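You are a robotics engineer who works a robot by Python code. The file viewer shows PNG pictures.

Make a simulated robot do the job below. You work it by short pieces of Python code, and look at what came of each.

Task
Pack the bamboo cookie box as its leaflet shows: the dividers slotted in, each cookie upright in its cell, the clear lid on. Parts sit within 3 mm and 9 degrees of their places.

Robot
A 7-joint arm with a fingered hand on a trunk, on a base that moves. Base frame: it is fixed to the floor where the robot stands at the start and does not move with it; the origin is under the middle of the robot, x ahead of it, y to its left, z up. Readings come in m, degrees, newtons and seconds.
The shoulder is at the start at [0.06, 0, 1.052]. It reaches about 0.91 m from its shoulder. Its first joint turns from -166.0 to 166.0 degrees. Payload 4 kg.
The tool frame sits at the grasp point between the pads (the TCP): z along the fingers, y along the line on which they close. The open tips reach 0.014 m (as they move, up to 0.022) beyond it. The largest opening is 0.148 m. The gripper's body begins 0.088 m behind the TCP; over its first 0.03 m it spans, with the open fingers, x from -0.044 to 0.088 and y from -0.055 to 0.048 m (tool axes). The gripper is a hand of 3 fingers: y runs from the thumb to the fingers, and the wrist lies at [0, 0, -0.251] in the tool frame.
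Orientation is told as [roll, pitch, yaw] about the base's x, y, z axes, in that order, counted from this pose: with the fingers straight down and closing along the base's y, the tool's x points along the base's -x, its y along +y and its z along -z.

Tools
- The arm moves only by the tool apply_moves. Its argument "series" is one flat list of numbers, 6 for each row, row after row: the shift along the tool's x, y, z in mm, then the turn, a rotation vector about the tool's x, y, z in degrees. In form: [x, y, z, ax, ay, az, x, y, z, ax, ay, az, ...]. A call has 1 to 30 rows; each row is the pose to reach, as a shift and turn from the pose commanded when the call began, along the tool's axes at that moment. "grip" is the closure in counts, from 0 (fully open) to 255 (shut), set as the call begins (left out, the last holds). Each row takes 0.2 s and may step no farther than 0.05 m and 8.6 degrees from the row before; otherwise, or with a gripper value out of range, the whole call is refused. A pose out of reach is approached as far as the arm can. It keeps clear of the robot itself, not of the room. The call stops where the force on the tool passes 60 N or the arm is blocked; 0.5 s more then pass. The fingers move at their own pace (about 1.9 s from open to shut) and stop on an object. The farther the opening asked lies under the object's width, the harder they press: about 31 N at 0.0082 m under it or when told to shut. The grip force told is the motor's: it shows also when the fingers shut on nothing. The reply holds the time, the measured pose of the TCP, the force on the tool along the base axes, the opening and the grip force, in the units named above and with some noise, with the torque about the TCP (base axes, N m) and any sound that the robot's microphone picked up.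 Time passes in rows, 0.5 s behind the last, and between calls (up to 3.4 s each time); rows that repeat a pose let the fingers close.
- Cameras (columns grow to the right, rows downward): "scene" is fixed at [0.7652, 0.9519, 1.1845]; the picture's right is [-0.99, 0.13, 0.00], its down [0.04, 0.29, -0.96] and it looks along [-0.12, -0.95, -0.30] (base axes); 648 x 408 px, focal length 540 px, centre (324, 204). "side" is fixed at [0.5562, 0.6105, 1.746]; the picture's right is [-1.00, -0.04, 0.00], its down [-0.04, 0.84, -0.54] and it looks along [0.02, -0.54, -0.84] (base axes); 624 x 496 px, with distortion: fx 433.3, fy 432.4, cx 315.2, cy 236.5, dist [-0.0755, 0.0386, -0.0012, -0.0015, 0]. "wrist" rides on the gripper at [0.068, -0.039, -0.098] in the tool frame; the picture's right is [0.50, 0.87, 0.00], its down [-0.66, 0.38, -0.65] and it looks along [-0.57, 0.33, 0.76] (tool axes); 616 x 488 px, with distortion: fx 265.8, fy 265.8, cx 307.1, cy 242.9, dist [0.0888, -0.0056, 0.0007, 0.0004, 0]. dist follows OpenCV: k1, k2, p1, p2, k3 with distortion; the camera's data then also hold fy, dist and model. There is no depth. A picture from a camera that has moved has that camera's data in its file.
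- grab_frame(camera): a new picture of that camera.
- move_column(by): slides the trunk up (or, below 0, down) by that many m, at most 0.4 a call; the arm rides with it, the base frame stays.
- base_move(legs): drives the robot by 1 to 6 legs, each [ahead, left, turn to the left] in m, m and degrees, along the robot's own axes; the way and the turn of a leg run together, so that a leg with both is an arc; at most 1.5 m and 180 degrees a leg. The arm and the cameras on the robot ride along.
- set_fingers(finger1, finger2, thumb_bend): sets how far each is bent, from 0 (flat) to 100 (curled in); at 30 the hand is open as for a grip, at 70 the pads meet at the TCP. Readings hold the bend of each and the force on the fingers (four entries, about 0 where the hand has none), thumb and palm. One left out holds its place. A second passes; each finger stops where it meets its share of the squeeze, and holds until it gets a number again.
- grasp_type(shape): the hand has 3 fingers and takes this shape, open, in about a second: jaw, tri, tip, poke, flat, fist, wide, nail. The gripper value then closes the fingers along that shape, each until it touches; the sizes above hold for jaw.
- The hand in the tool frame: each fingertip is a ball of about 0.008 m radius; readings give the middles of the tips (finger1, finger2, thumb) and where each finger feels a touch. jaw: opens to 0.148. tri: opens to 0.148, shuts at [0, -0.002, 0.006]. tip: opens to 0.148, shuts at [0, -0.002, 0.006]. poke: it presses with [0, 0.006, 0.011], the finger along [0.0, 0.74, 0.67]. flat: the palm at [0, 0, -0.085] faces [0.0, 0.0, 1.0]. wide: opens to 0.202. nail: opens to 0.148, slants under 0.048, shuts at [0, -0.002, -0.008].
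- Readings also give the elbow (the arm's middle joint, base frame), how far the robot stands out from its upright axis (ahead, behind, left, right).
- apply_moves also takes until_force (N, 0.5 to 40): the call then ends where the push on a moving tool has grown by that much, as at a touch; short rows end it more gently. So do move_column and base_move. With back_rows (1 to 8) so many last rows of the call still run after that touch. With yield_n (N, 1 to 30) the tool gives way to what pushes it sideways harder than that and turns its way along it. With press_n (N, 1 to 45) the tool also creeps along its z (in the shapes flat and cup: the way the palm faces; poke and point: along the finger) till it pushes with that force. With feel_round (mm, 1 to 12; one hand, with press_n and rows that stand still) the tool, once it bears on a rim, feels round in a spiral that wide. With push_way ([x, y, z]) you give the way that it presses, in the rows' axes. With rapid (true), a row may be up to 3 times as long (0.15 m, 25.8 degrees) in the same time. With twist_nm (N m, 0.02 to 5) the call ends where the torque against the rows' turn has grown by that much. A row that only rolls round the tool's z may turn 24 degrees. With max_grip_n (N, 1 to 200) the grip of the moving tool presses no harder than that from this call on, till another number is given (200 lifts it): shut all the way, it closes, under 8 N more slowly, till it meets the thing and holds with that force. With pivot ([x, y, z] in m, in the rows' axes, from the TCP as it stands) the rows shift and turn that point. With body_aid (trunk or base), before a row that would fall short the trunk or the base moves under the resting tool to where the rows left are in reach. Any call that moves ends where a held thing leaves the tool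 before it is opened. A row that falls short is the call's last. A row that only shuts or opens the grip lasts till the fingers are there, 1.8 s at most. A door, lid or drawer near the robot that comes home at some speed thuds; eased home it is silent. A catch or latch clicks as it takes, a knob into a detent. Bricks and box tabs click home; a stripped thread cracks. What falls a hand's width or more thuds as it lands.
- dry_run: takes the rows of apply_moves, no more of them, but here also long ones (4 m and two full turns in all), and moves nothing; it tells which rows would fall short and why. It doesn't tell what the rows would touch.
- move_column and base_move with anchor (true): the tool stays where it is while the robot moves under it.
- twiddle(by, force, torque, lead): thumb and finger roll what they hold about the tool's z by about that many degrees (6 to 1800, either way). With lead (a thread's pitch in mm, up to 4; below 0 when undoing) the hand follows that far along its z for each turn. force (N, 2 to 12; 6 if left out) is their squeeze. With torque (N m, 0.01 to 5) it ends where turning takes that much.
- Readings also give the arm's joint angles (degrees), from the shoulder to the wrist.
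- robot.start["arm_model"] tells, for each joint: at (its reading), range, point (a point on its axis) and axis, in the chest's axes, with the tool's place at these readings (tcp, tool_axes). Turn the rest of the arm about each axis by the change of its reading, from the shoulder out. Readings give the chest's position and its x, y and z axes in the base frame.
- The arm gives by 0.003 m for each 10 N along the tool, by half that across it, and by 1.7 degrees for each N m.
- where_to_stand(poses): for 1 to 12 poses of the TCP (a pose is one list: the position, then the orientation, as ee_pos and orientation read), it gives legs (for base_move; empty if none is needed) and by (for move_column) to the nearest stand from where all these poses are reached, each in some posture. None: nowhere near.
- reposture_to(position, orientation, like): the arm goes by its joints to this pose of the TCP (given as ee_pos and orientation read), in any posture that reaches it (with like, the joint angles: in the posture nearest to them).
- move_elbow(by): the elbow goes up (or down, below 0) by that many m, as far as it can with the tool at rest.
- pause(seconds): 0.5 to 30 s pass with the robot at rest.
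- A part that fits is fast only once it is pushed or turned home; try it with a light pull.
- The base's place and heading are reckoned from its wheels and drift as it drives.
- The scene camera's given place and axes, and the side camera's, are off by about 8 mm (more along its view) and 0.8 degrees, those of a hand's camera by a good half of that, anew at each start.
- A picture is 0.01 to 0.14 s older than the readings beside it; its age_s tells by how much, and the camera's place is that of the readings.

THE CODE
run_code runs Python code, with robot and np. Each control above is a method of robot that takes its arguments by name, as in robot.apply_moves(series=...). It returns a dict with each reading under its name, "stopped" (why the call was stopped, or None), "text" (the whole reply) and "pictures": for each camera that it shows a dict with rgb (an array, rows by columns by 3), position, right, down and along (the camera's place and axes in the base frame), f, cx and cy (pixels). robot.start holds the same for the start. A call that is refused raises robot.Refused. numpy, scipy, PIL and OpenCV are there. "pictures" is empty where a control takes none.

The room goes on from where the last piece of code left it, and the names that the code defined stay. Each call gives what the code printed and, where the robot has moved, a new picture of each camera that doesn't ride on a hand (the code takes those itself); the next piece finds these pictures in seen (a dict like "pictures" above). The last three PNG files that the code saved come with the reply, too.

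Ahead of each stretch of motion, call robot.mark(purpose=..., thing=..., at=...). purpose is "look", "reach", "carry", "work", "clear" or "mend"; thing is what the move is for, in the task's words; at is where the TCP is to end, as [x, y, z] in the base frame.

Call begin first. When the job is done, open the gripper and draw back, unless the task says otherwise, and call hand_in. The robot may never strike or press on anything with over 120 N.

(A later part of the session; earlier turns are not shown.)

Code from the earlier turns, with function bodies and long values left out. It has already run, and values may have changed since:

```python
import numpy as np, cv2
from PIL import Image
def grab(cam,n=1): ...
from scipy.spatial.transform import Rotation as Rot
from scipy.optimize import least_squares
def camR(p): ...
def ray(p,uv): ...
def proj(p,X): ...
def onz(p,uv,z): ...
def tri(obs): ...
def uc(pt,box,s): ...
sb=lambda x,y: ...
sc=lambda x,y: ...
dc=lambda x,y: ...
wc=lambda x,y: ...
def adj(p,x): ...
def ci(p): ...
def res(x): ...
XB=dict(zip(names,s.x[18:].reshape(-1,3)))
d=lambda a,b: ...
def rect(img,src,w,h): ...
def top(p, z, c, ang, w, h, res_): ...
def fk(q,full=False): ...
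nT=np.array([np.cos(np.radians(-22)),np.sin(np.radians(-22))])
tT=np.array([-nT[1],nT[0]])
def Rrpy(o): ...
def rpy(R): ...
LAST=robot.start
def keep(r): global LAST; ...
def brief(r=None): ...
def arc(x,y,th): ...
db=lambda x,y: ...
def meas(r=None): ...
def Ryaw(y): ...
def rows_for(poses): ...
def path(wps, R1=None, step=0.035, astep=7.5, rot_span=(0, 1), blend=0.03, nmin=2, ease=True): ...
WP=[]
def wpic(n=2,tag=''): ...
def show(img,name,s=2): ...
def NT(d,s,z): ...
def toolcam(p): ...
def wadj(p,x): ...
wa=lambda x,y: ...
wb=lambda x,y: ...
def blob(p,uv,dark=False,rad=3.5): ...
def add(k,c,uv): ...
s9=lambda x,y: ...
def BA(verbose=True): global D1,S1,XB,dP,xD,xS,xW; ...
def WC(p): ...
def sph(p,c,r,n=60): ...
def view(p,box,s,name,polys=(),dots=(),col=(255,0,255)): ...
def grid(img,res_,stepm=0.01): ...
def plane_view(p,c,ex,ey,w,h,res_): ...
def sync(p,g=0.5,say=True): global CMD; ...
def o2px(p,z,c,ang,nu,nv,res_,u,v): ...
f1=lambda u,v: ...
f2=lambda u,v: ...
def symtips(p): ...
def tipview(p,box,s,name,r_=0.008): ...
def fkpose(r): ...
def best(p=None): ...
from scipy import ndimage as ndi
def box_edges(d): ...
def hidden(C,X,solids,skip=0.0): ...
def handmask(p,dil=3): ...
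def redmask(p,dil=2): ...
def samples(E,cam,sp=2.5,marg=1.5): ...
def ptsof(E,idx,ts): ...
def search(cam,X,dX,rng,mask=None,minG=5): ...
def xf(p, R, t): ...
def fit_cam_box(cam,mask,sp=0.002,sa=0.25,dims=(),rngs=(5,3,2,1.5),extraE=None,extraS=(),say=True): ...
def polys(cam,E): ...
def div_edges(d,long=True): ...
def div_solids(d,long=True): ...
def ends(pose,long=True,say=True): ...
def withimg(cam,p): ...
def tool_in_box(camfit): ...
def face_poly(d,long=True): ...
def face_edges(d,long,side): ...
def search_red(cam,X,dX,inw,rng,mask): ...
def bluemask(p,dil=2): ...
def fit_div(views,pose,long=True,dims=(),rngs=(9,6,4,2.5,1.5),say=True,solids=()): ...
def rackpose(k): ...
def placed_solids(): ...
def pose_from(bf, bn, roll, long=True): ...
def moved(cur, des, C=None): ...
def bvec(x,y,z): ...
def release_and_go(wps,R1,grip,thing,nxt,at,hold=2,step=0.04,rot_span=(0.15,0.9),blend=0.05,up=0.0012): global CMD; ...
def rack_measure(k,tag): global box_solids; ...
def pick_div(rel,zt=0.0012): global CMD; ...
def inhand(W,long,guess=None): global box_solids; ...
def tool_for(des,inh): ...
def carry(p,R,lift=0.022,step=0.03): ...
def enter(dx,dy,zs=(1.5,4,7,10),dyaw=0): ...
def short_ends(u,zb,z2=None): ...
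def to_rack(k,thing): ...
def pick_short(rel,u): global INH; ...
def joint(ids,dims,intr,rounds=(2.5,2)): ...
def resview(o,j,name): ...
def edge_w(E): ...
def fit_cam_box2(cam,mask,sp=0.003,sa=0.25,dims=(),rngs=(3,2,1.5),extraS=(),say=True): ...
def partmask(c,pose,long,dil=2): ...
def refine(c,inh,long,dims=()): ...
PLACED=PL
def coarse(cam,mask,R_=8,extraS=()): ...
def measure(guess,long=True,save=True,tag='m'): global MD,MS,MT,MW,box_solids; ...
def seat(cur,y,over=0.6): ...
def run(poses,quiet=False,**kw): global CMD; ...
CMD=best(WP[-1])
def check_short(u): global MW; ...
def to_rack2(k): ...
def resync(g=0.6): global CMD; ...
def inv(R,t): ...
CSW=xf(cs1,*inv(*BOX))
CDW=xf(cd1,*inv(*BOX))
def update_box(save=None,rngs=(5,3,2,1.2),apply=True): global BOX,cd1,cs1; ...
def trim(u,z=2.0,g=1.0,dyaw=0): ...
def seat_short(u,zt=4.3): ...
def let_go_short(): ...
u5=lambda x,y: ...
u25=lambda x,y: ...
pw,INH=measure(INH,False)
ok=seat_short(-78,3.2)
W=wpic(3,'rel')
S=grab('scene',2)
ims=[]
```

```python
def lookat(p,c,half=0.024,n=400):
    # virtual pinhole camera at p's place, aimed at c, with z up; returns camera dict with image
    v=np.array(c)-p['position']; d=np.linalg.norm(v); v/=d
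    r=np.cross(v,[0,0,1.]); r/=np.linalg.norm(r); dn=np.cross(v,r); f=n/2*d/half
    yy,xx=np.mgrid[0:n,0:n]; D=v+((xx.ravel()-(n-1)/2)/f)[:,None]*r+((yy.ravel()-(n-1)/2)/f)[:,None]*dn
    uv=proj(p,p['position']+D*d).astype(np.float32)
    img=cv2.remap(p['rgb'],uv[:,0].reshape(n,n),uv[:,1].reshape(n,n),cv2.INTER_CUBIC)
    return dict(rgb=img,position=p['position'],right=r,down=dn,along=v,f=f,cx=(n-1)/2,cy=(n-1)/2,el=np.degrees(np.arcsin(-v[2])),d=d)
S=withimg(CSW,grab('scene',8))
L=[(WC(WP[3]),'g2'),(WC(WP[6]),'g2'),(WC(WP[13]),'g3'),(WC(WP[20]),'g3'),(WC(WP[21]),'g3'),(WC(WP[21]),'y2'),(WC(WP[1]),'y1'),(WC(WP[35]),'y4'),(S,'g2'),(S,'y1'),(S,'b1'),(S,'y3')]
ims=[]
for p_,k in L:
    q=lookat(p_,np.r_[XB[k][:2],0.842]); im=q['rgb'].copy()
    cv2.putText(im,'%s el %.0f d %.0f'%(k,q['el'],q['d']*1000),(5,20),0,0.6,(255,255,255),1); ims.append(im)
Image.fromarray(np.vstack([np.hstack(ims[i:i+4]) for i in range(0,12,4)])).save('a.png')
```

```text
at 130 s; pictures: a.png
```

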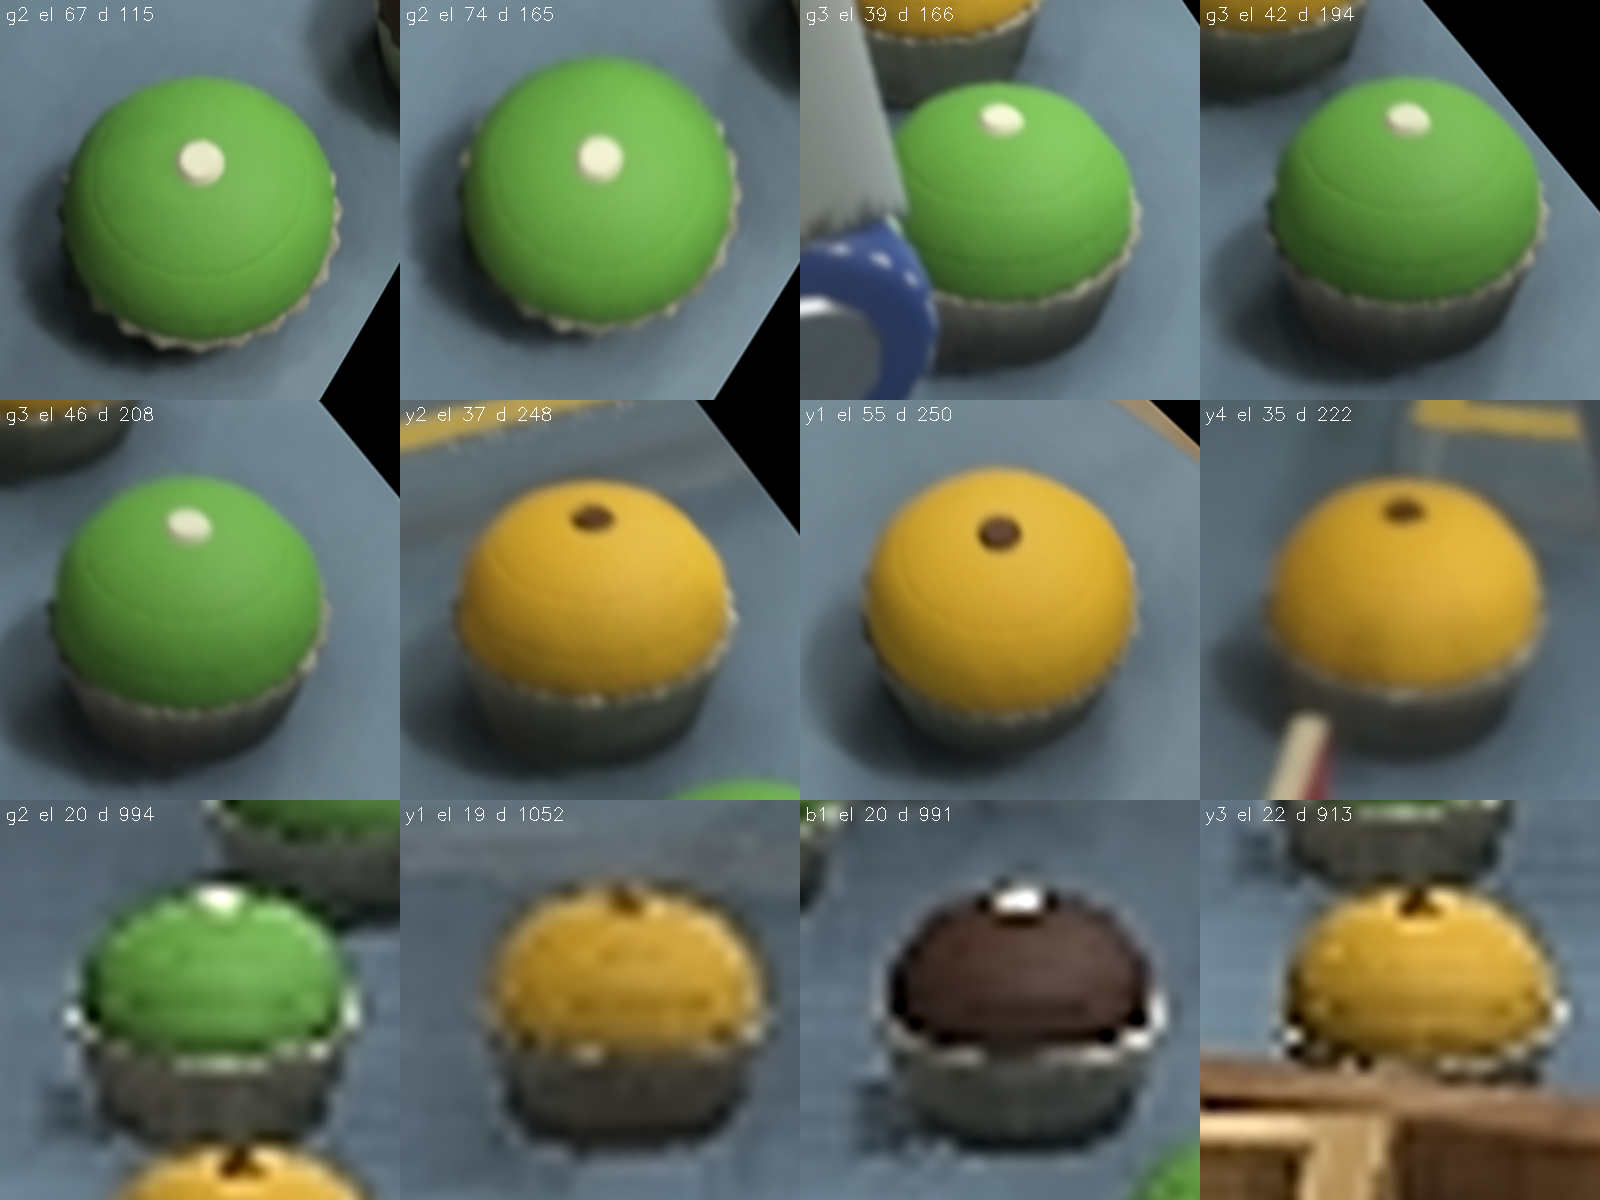

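```python
def sil_pts(q,angs,r0=90,r1=175,cen=None):
    im=cv2.GaussianBlur(q['rgb'].astype(np.float32),(0,0),2)
    ch=(im[...,1]-im[...,2])/(im[...,1]+im[...,2]+10)
    c=np.array(cen if cen is not None else [199.5,199.5]); out=[]
    for a in angs:
        d=np.array([np.sin(a),-np.cos(a)]); rr=np.arange(r0,r1,0.5); P=c+rr[:,None]*d
        v=np.stack([ndi.map_coordinates(im[...,k],[P[:,1],P[:,0]],order=1) for k in range(3)],1)
        g=np.linalg.norm(np.gradient(v,axis=0),axis=1); out.append(P[np.argmax(g)])
    return np.array(out)
can=np.full((900,1000,3),255,np.uint8); sc=40
cols=[(255,0,0),(0,150,0),(0,0,255),(200,120,0),(150,0,150),(0,150,150)]
for (p_,k,pe),col in zip([(WC(WP[20]),'g3',(208,119)),(WC(WP[21]),'g3',(189,126)),(WC(WP[21]),'y2',(193,117)),(WC(WP[13]),'g3',(202,119))],cols):
    q=lookat(p_,np.r_[XB[k][:2],0.842])
    T=onz(q,pe,0.8557)[0]
    P=sil_pts(q,np.radians(np.arange(-30 if p_ is None else 0,92,4)),cen=(pe[0],205))
    if q['el']>41 or k=='y2': P=np.vstack([P,sil_pts(q,np.radians(np.arange(-88,0,4)),cen=(pe[0],205))])
    for v in ray(q,P):
        zs=np.linspace(0.835,0.858,60); X=q['position']+v*((zs-q['position'][2])/v[2])[:,None]
        r=np.linalg.norm(X[:,:2]-T[:2],axis=1)
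        cv2.polylines(can,[np.c_[r*1000*sc,(0.858-zs)*1000*sc].astype(np.int32)],False,col,1,cv2.LINE_AA)
for i in range(0,25,1):
    cv2.line(can,(i*sc,0),(i*sc,20),(0,0,0),1); cv2.putText(can,str(i),(i*sc+2,35),0,0.45,(0,0,0),1)
    cv2.line(can,(0,i*sc),(20,i*sc),(0,0,0),1); cv2.putText(can,str(858-i),(22,i*sc+4),0,0.45,(0,0,0),1)
Image.fromarray(can).save('a.png')
```

```text
at 130 s; pictures: a.png
```

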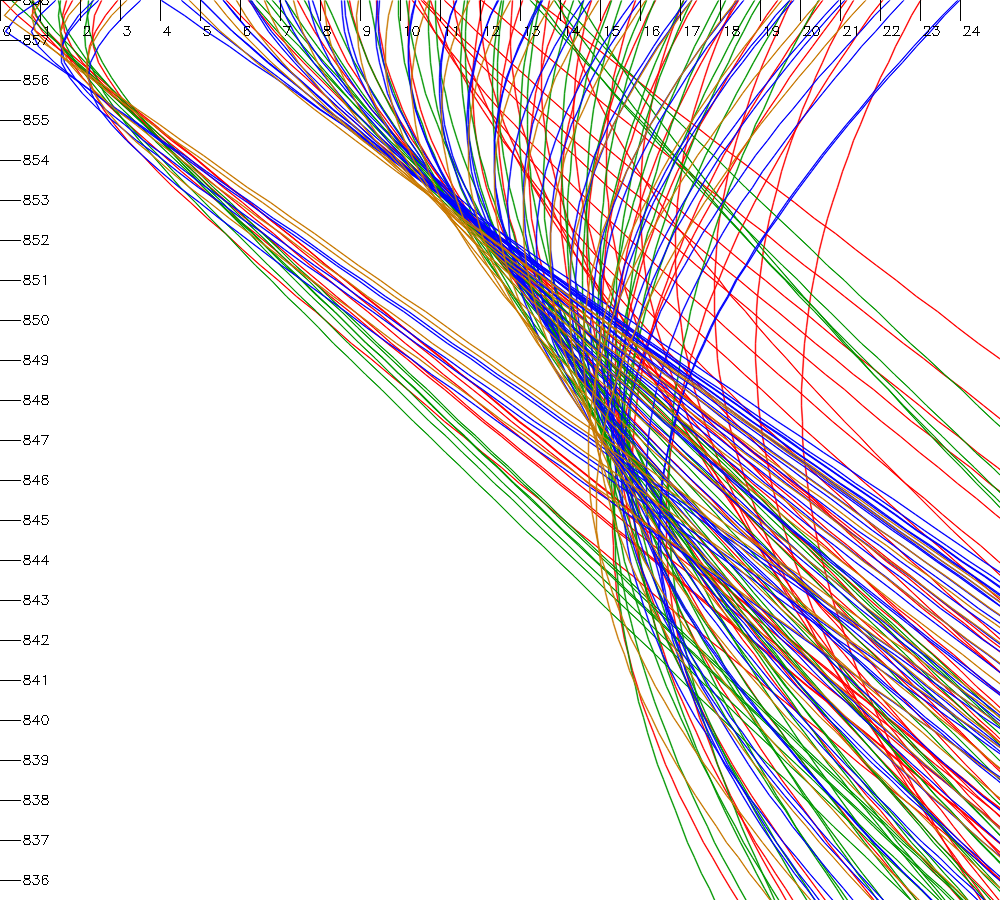

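```python
PROF=np.array([[16.0,13.8],[15.9,15.5],[15.2,18.5],[12.7,22.8],[8,26.0]])/1000; PEARL=0.0275; ZT=0.828
TH=np.radians(np.arange(0,360,6)); CIRC=np.c_[np.cos(np.radians(np.arange(0,360,3))),np.sin(np.radians(np.arange(0,360,3)))]
def dome_pts(c,R=np.eye(3),prof=None):
    prof=PROF if prof is None else prof
    X=np.vstack([np.c_[CIRC*r,np.full(len(CIRC),z)] for r,z in prof]); return X@R.T+c
def support(q,c,R=np.eye(3),prof=None):
    uv=proj(q,dome_pts(c,R,prof)); D=np.c_[np.cos(TH),np.sin(TH)]; s=uv@D.T; i=s.argmax(0)
    return s.max(0),uv[i],D
def inside(rgb,kind):
    a=rgb.astype(np.float32); r,g,b=a[...,0],a[...,1],a[...,2]
    if kind=='y': return (r+g)/2-b*1.25
    if kind=='g': return g-(r+b)/2
    if kind=='w': return np.minimum(np.minimum(r,g),b)
    return -g+0.5*(r-g)
def finger_caps(W):
    # capsules of the finger links, in the tool frame
    tips=np.array(W['tips']); caps=[]
    for t,a in zip(tips,(30,150,270)):
        e=np.array([np.cos(np.radians(a)),np.sin(np.radians(a)),0]); r=t@e; t=e*r+[0,0,0.0055]
        th=np.radians(np.interp(r,[0.008,0.017,0.035,0.08],[58,52,40,15])); j=t+0.017*(e*np.sin(th)-np.array([0,0,np.cos(th)]))
        t2=th*0.68; k=j+0.034*(e*np.sin(t2)-np.array([0,0,np.cos(t2)])); b=e*0.04-np.array([0,0,0.1])
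        caps+=[(t,j,0.0088),(j,k,0.0105),(k,b,0.0125)]
    return caps
def occluded(cam_t,W,q,uv,dist):
    # which pixels of the virtual camera q look through a finger nearer than dist (cam_t: tool pose in q's frame)
    t,R=cam_t; v=ray(q,uv); o=np.zeros(len(v),bool)
    for a,b,r in finger_caps(W):
        for s in np.linspace(0,1,7):
            p=R@(a+(b-a)*s)+t-q['position']; al=v@p
            o|=(np.linalg.norm(p-al[:,None]*v,axis=1)<r)&(al<dist+0.004)
    return o
def find_pearl(q,kind,uv):
    im=q['rgb'].astype(np.float32); g={'y':-im[...,0],'g':im[...,2]+im[...,0]*.5,'b':im.sum(2)}[kind]
    yy,xx=np.mgrid[0:g.shape[0],0:g.shape[1]]; sc=g.shape[0]/48
    f=cv2.GaussianBlur(g,(0,0),1.5*sc)-cv2.GaussianBlur(g,(0,0),3*sc); f[(xx-uv[0])**2+(yy-uv[1])**2>(3.5*sc)**2]=-1e9
    v,u=np.unravel_index(f.argmax(),f.shape)
    for it in range(3):
        d=np.hypot(xx-u,yy-v); ring=(d>3.8*sc)&(d<4.8*sc); A=np.c_[np.ones(ring.sum()),xx[ring],yy[ring]]
        k=np.linalg.lstsq(A,g[ring],rcond=None)[0]; w=(g-k[0]-k[1]*xx-k[2]*yy)*(d<3.8*sc); w=np.clip(w-0.25*w.max(),0,0.4*w.max())
        u,v=(w*xx).sum()/w.sum(),(w*yy).sum()/w.sum()
    return np.array([u,v])
def dome_edges(q,kind,c,R,rng,occ=None):
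    h,P,D=support(q,c,R); sc=q['rgb'].shape[0]/48
    g=cv2.GaussianBlur(inside(q['rgb'],kind),(0,0),0.15*sc); s=np.arange(-rng*sc,rng*sc+.01,0.5)
    X=P[:,None]+s[None,:,None]*D[:,None]; v=ndi.map_coordinates(g,[X[...,1],X[...,0]],order=1,mode='nearest')
    gr=-np.gradient(v,axis=1)*2*sc; i=gr.argmax(1); st=gr.max(1); ok=(i>0)&(i<len(s)-1)&(st>8)
    if occ is not None: ok&=~occ(P)
    return h+s[i],ok,X[np.arange(len(i)),i]
def dome_coarse(q,kind,c,R,rng=6,occ=None):
    h,P,D=support(q,c,R); sc=q['rgb'].shape[0]/48; g=cv2.GaussianBlur(inside(q['rgb'],kind),(0,0),0.4*sc); bs=(-1e9,None)
    for dx in np.arange(-rng,rng+.1,0.7):
        for dy in np.arange(-rng,rng+.1,0.7):
            Q=P+np.array([dx,dy])*sc; a=Q-D*0.9*sc; b=Q+D*0.9*sc
            s=np.clip(ndi.map_coordinates(g,[a[:,1],a[:,0]],order=1,mode='nearest')-ndi.map_coordinates(g,[b[:,1],b[:,0]],order=1,mode='nearest'),-10,45).sum()
            if s>bs[0]: bs=(s,np.array([dx,dy]))
    return (q['right']*bs[1][0]+q['down']*bs[1][1])/1000
obs=[]
for i,k in[(2,'g2'),(3,'g2'),(6,'g2'),(20,'g3'),(21,'g3'),(21,'y2'),(1,'y1'),(35,'y4'),(1,'g3')]:
    p_=WC(WP[i]); c=np.r_[XB[k][:2],ZT]; q=lookat(p_,c+[0,0,0.017],n=288)
    d=dome_coarse(q,k[0],c,np.eye(3),4); v=q['along']; c=c+d-v*d[2]/v[2]
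    m,ok,E=dome_edges(q,k[0],c,np.eye(3),1.5); pe=find_pearl(q,k[0],proj(q,c+[0,0,PEARL])[0]); obs.append([q,k,c,m,ok,E,pe])
def unp(x):
    pr=PROF.copy(); pr[:4]+=x[:8].reshape(4,2); return pr
def res(x):
    pr=unp(x); r=[x[:8]/0.001*0.7]
    for j,(q,k,c,m,ok,E,pe) in enumerate(obs):
        cc=c+x[8+3*j:11+3*j]; r+=[(support(q,cc,prof=pr)[0]-m)[ok]/6/0.25,(proj(q,cc+[0,0,PEARL])[0]-pe)/6/0.08,[x[10+3*j]/0.001]]
    return np.concatenate(r)
s=least_squares(res,np.zeros(8+3*len(obs)),loss='soft_l1',x_scale=0.001); print(np.round(unp(s.x)*1000,2),np.median(np.abs(s.fun))*.25); PROF=unp(s.x)
ims=[]
for j,(q,k,c,m,ok,E,pe) in enumerate(obs):
    cc=c+s.x[8+3*j:11+3*j]; print(k,np.round(cc,4),np.round((cc[:2]-XB[k][:2])*1000,1),round(q['el']))
    P=support(q,cc)[1]; ims.append(view(q,(0,0,288,288),1.5,None,[np.vstack([P,P[:1]])],[E[ok],pe]))
Image.fromarray(np.vstack([np.hstack(ims[i:i+3]) for i in range(0,9,3)])).save('a.png')
```

```text
[[15.93 14.44]
 [15.72 16.24]
 [15.1  19.27]
 [11.54 24.53]
 [ 8.   26.  ]] 0.11704059113752645
g2 [0.6555 0.0223 0.8286] [ 0.2 -0.3] 69
g2 [0.6563 0.0235 0.828 ] [1.  0.9] 66
g2 [0.6548 0.022  0.8288] [-0.5 -0.6] 74
g3 [ 0.6307 -0.0538  0.8276] [0.1 1.1] 42
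g3 [ 0.6326 -0.0552  0.8282] [ 2.  -0.3] 46
y2 [ 0.6043 -0.1023  0.8283] [2.6 1.2] 37
y1 [ 0.5448 -0.0216  0.8283] [0.5 0.2] 54
y4 [ 0.7631 -0.1689  0.8271] [-0.5  0.5] 35
g3 [ 0.6302 -0.0557  0.8261] [-0.4 -0.9] 63
at 130 s; pictures: a.png
```

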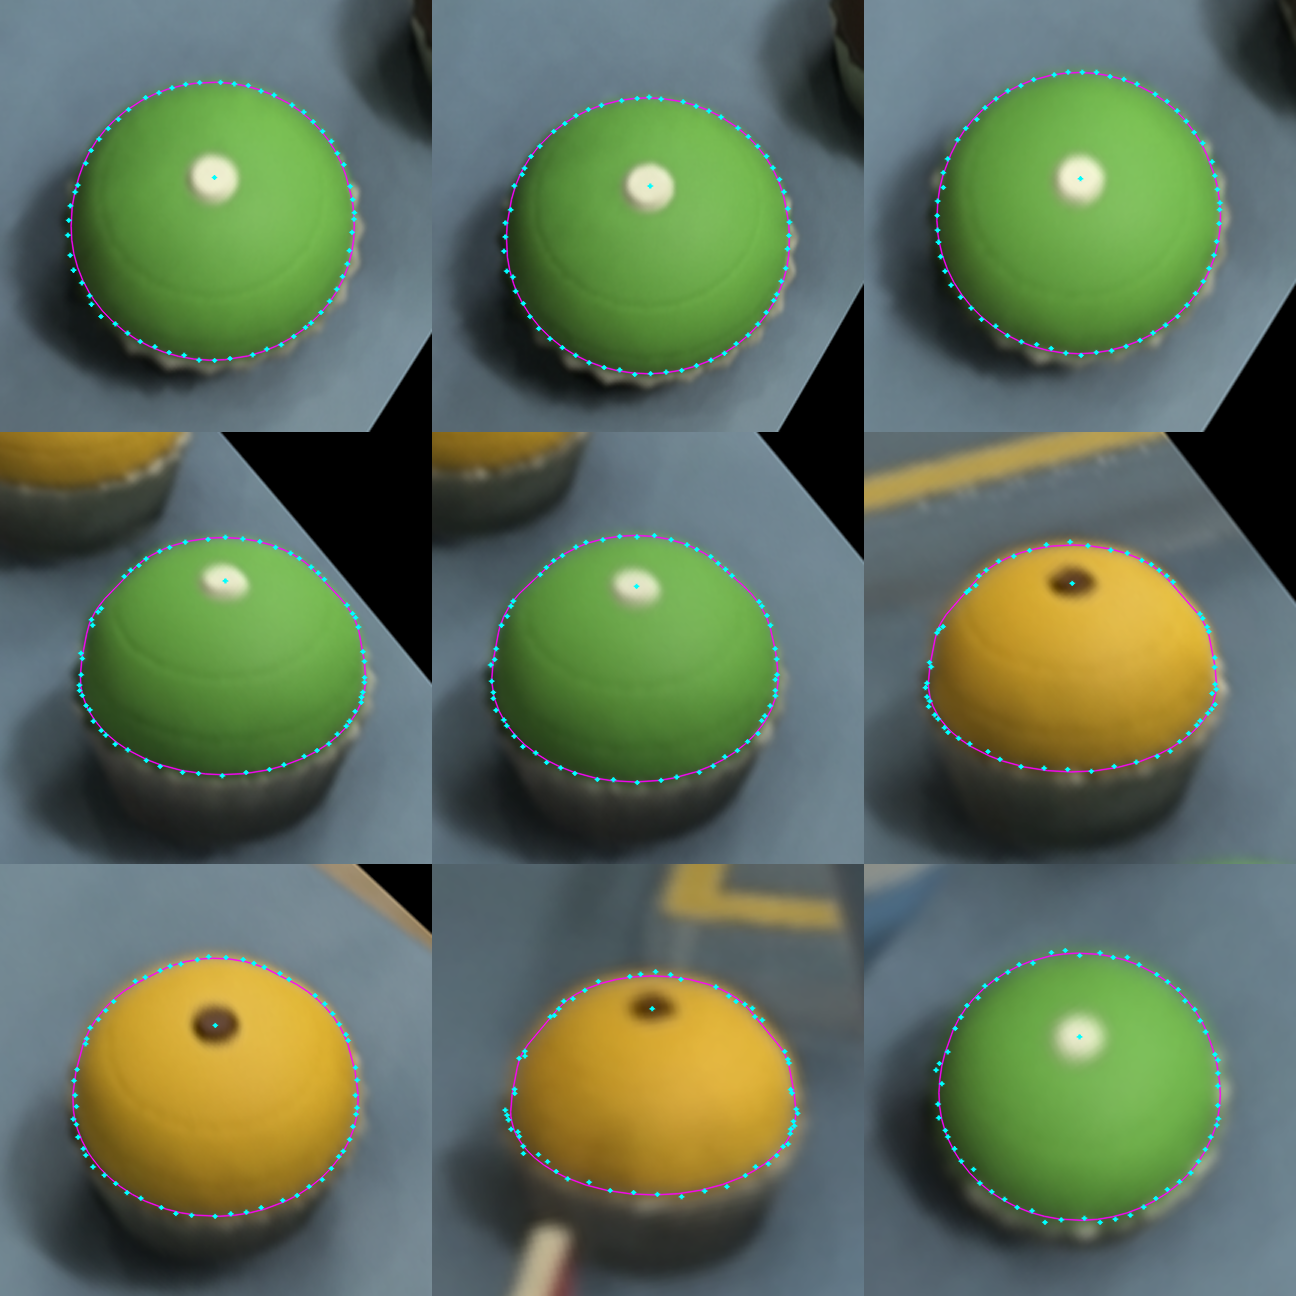

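```python
D=withimg(CDW,grab('side',6)); S=withimg(CSW,grab('scene',6))
c=NT(0.68,0.37,0)[:2]
ims=[]
for p_,z in[(WC(WP[51]),0.85),(WC(WP[17]),0.85),(D,0.85),(S,0.85)]:
    ims.append(grid(top(p_,z,c,-22,0.40,0.09,0.00025),0.00025))
Image.fromarray(np.vstack(ims)).save('a.png')
for k in XB:
    if k[0] in 'ybg': print(k,np.round([XB[k][:2]@nT,XB[k][:2]@tT],4),end='; ')
```

```text
boxFL [0.7175 0.4474]; boxFR [0.5526 0.4174]; boxNL [0.6713 0.7135]; boxNR [0.5053 0.6841]; y1 [0.5128 0.1837]; y2 [0.5967 0.1294]; y3 [0.5734 0.3489]; y4 [0.7714 0.129 ]; b1 [0.5494 0.2561]; b2 [ 0.4956 -0.1234]; g1 [0.5054 0.3298]; g2 [0.5991 0.2664]; g3 [0.6052 0.1854]; g4 [0.796  0.3653]; y5 [ 0.7994 -0.1226]; b3 [ 0.6875 -0.1263]; b4 [ 0.7472 -0.1303];
at 130 s; pictures: a.png
```

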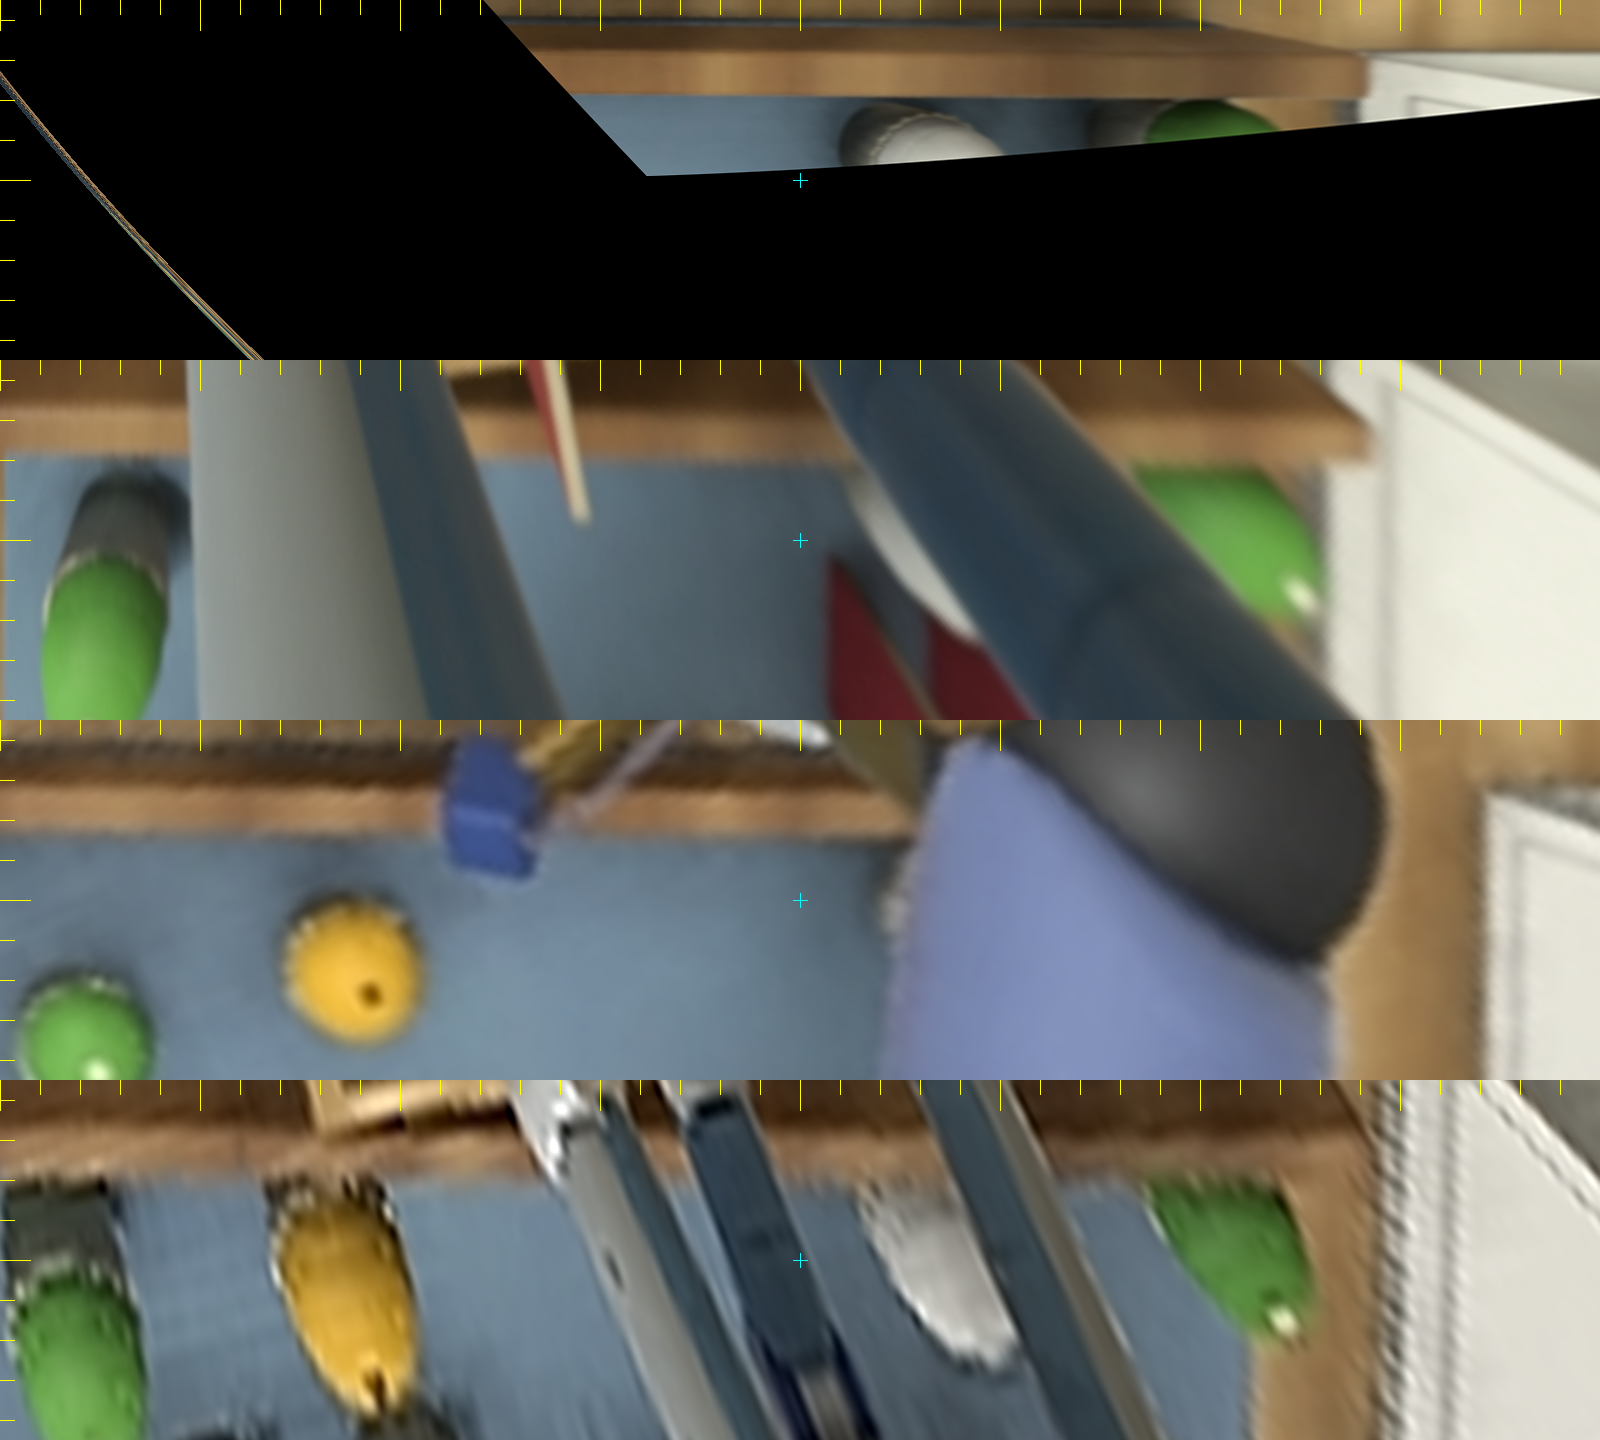

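```python
def tilt_R(a): return Rot.from_rotvec([a[0],a[1],0]).as_matrix()
def fit_cookie(cam,kind,c0,sig,W=None,toolpose=None,R0=np.eye(3),tilt=0,coarse_=5,name=None,scale=2):
    # base centre (and tilt) of a cookie from its dome's outline and its pearl; frame: z up
    c0=np.array(c0,float); sig=np.array(sig,float); c=c0.copy(); R=R0
    for it in range(2):
        q=lookat(cam,c+R@[0,0,0.017],n=288)
        occ=None if W is None else (lambda P:occluded(toolpose,W,q,P,q['d']))
        if it==0 and coarse_:
            d=dome_coarse(q,kind,c,R,coarse_); v=q['along']; S2=sig**2
            c=c+d-v*((v@((c+d-c0)/S2))/(v@(v/S2)))
    x=np.r_[c-c0,0,0]; pe=None
    if kind!='w':
        pp=proj(q,c+R@[0,0,PEARL])
        if occ is None or not occ(pp)[0]: pe=find_pearl(q,kind,pp[0])
    for rng in(2.0,1.0):
        m,ok,E=dome_edges(q,kind,c0+x[:3],tilt_R(x[3:])@R0,rng,occ)
        def res(x):
            c=c0+x[:3]; R=tilt_R(x[3:])@R0; r=(support(q,c,R)[0]-m)[ok]/6/0.3
            o=[np.sign(r)*np.sqrt(np.log1p(r*r)),x[:3]/sig,x[3:]/np.radians(max(tilt,0.01))]
            if pe is not None: o.append((proj(q,c+R@[0,0,PEARL])[0]-pe)/6/0.12)
            return np.concatenate(o)
        s=least_squares(res,x,x_scale=[.001]*3+[.02]*2); x=s.x
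    c=c0+x[:3]; R=tilt_R(x[3:])@R0; h,P,_=support(q,c,R); r=(h-m)[ok]/6
    info='n %d med %.2f'%(ok.sum(),np.median(np.abs(r)))+('' if pe is None else ' pearl %s'%np.round((proj(q,c+R@[0,0,PEARL])[0]-pe)/6,2))
    img=view(q,(0,0,288,288),scale,name,[np.vstack([P,P[:1]])],[E[ok]]+([pe] if pe is not None else []))
    return c,R,info,img
HT=0.022
def over_cookie(c,yaw,grip=183,zt=0.893,up=0.024):
    G=np.array([c[0],c[1],ZT+HT+0.006]); a=CMD[0].copy()
    w1=a+(G-a)*0.08; w1[2]=max(zt,a[2]); w2=a+(G-a)*0.93; w2[2]=zt
    return run(path([w1,w2,G+[0,0,up]],Ryaw(yaw),step=0.045,astep=8.3,rot_span=(0,0.9),blend=0.06),grip=grip)
def see_cookie(c,kind,sz=0.001):
    W=wpic(3,'ck'); t,R=toolcam(W); b=(best(W)[0]*3+CMD[0])/4
    cam=WC(W); cam=dict(cam); cam['position']=cam['position']+(b-t)
    cc,_,info,img=fit_cookie(cam,kind,[c[0],c[1],ZT],[0.02,0.02,sz],W,(b,R))
    print('  cookie',np.round(cc,4),'from tool',np.round((cc-b)*1000,1),'tool-cmd',np.round((b-CMD[0])*1000,1),info)
    Image.fromarray(np.hstack([img,cv2.resize(W['rgb'][0:384,116:500],(576,576),interpolation=cv2.INTER_CUBIC)])).save('a.png')
    return cc,cc-b
P0,Rc=CMD
run([(P0+[0,0,z],Rc) for z in(0.003,0.009,0.018,0.027,0.032)])
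update_box(); nom=check_short(-78)
```

```text
t 131.5 pos [0.7684, 0.226, 0.8878] ori [-2.7, 0.4, -12.3] F [1.1, -0.5, -0.9] M [-0.01, 0.0, -0.02] w 0.018 gf 0.0 stop None
  box moved [0.21 0.  ] 0.06 med 0.09 706
  box2 n 972 slot med 0.27 115 dpos [-0.24 -0.38 -0.44] drot [ 0.12 -0.11  0.01] {}
  tool in box [ -1.  -75.   30.4] minus cmd [-1.5 -2.3  0.1]
at 131 s; pictures: scene, side, a.png, b.png
```

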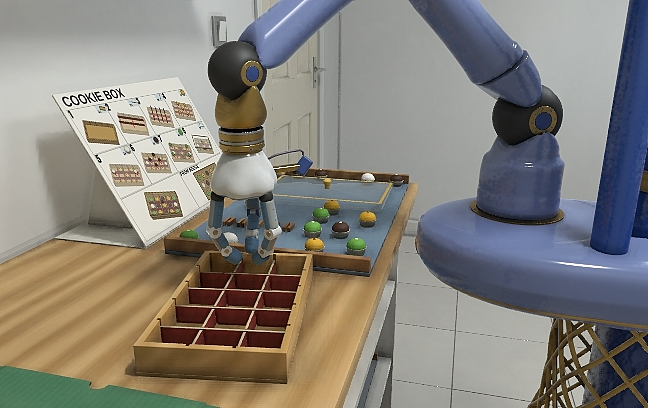

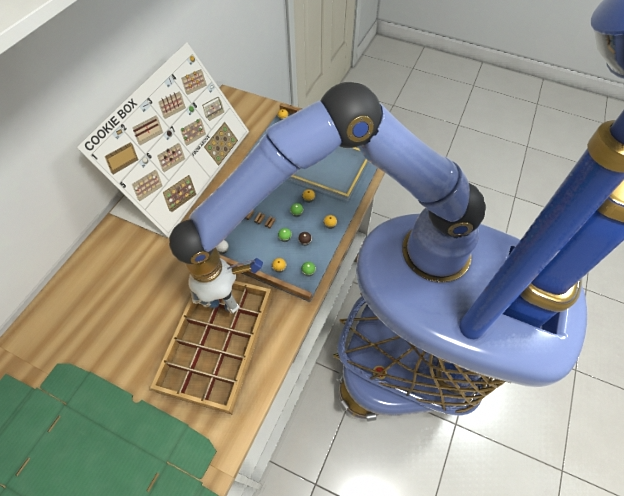

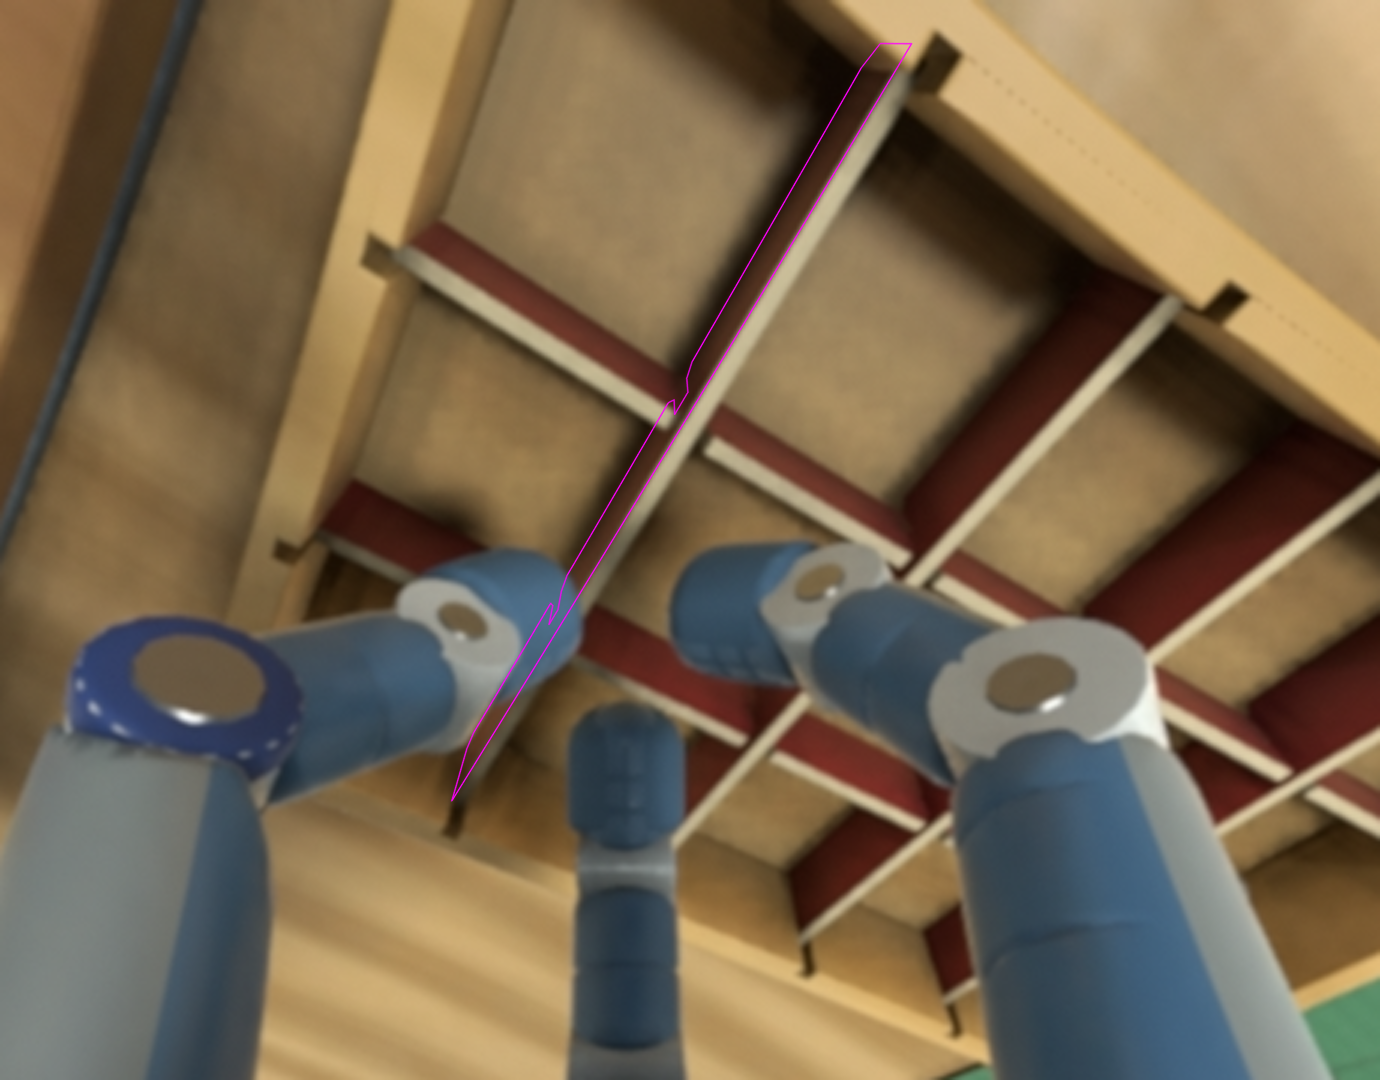

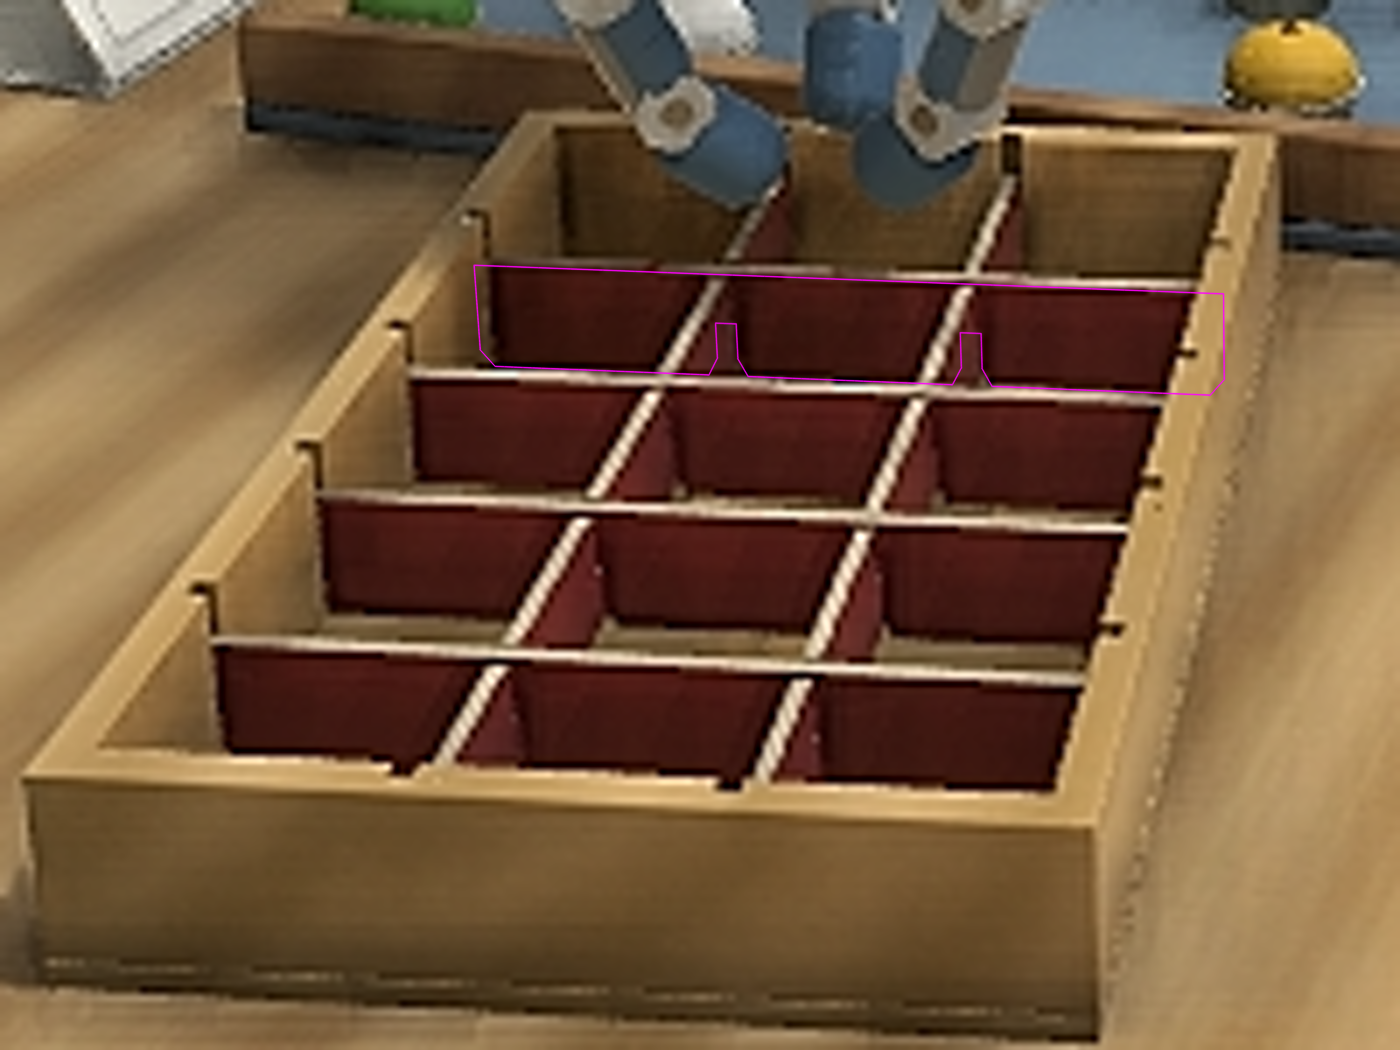

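```python
PLACED.append((nom,False))
CK={k:XB[k][:2].copy() for k in XB if len(k)==2 and k[0] in 'ybg'}
c=CK['y3']; robot.mark(purpose='reach',thing='yellow cookie',at=[c[0],c[1],ZT+HT+0.006])
over_cookie(c,-27,zt=0.89)
cc,rel=see_cookie(c,'y'); print(LAST['fingertips'])
W=WP[-1]; t,R=toolcam(W); ct=xf(WC(W),R,t)
pl=[]
for a,b,r in finger_caps(W): pl+=[sph(ct,a,r),sph(ct,b,r)]
view(W,(60,60,560,400),3,'b.png',pl)
```

```text
t 132.9 pos [0.6619, 0.1082, 0.8829] ori [0.1, 0.1, -27.1] F [0.4, -0.2, -0.2] M [0.0, -0.01, -0.02] w 0.0424 gf 0.1 stop None
  cookie [0.6621 0.1094 0.8277] from tool [ -0.1   0.1 -54. ] tool-cmd [-0.1  0.6  1.7] n 60 med 0.11 pearl [-0.1  -0.08]
[[0.0253, 0.0157, 0.0052], [-0.025, 0.0134, 0.0067], [0.0001, -0.029, 0.0058]]
at 133 s; pictures: scene, side, a.png, b.png
```

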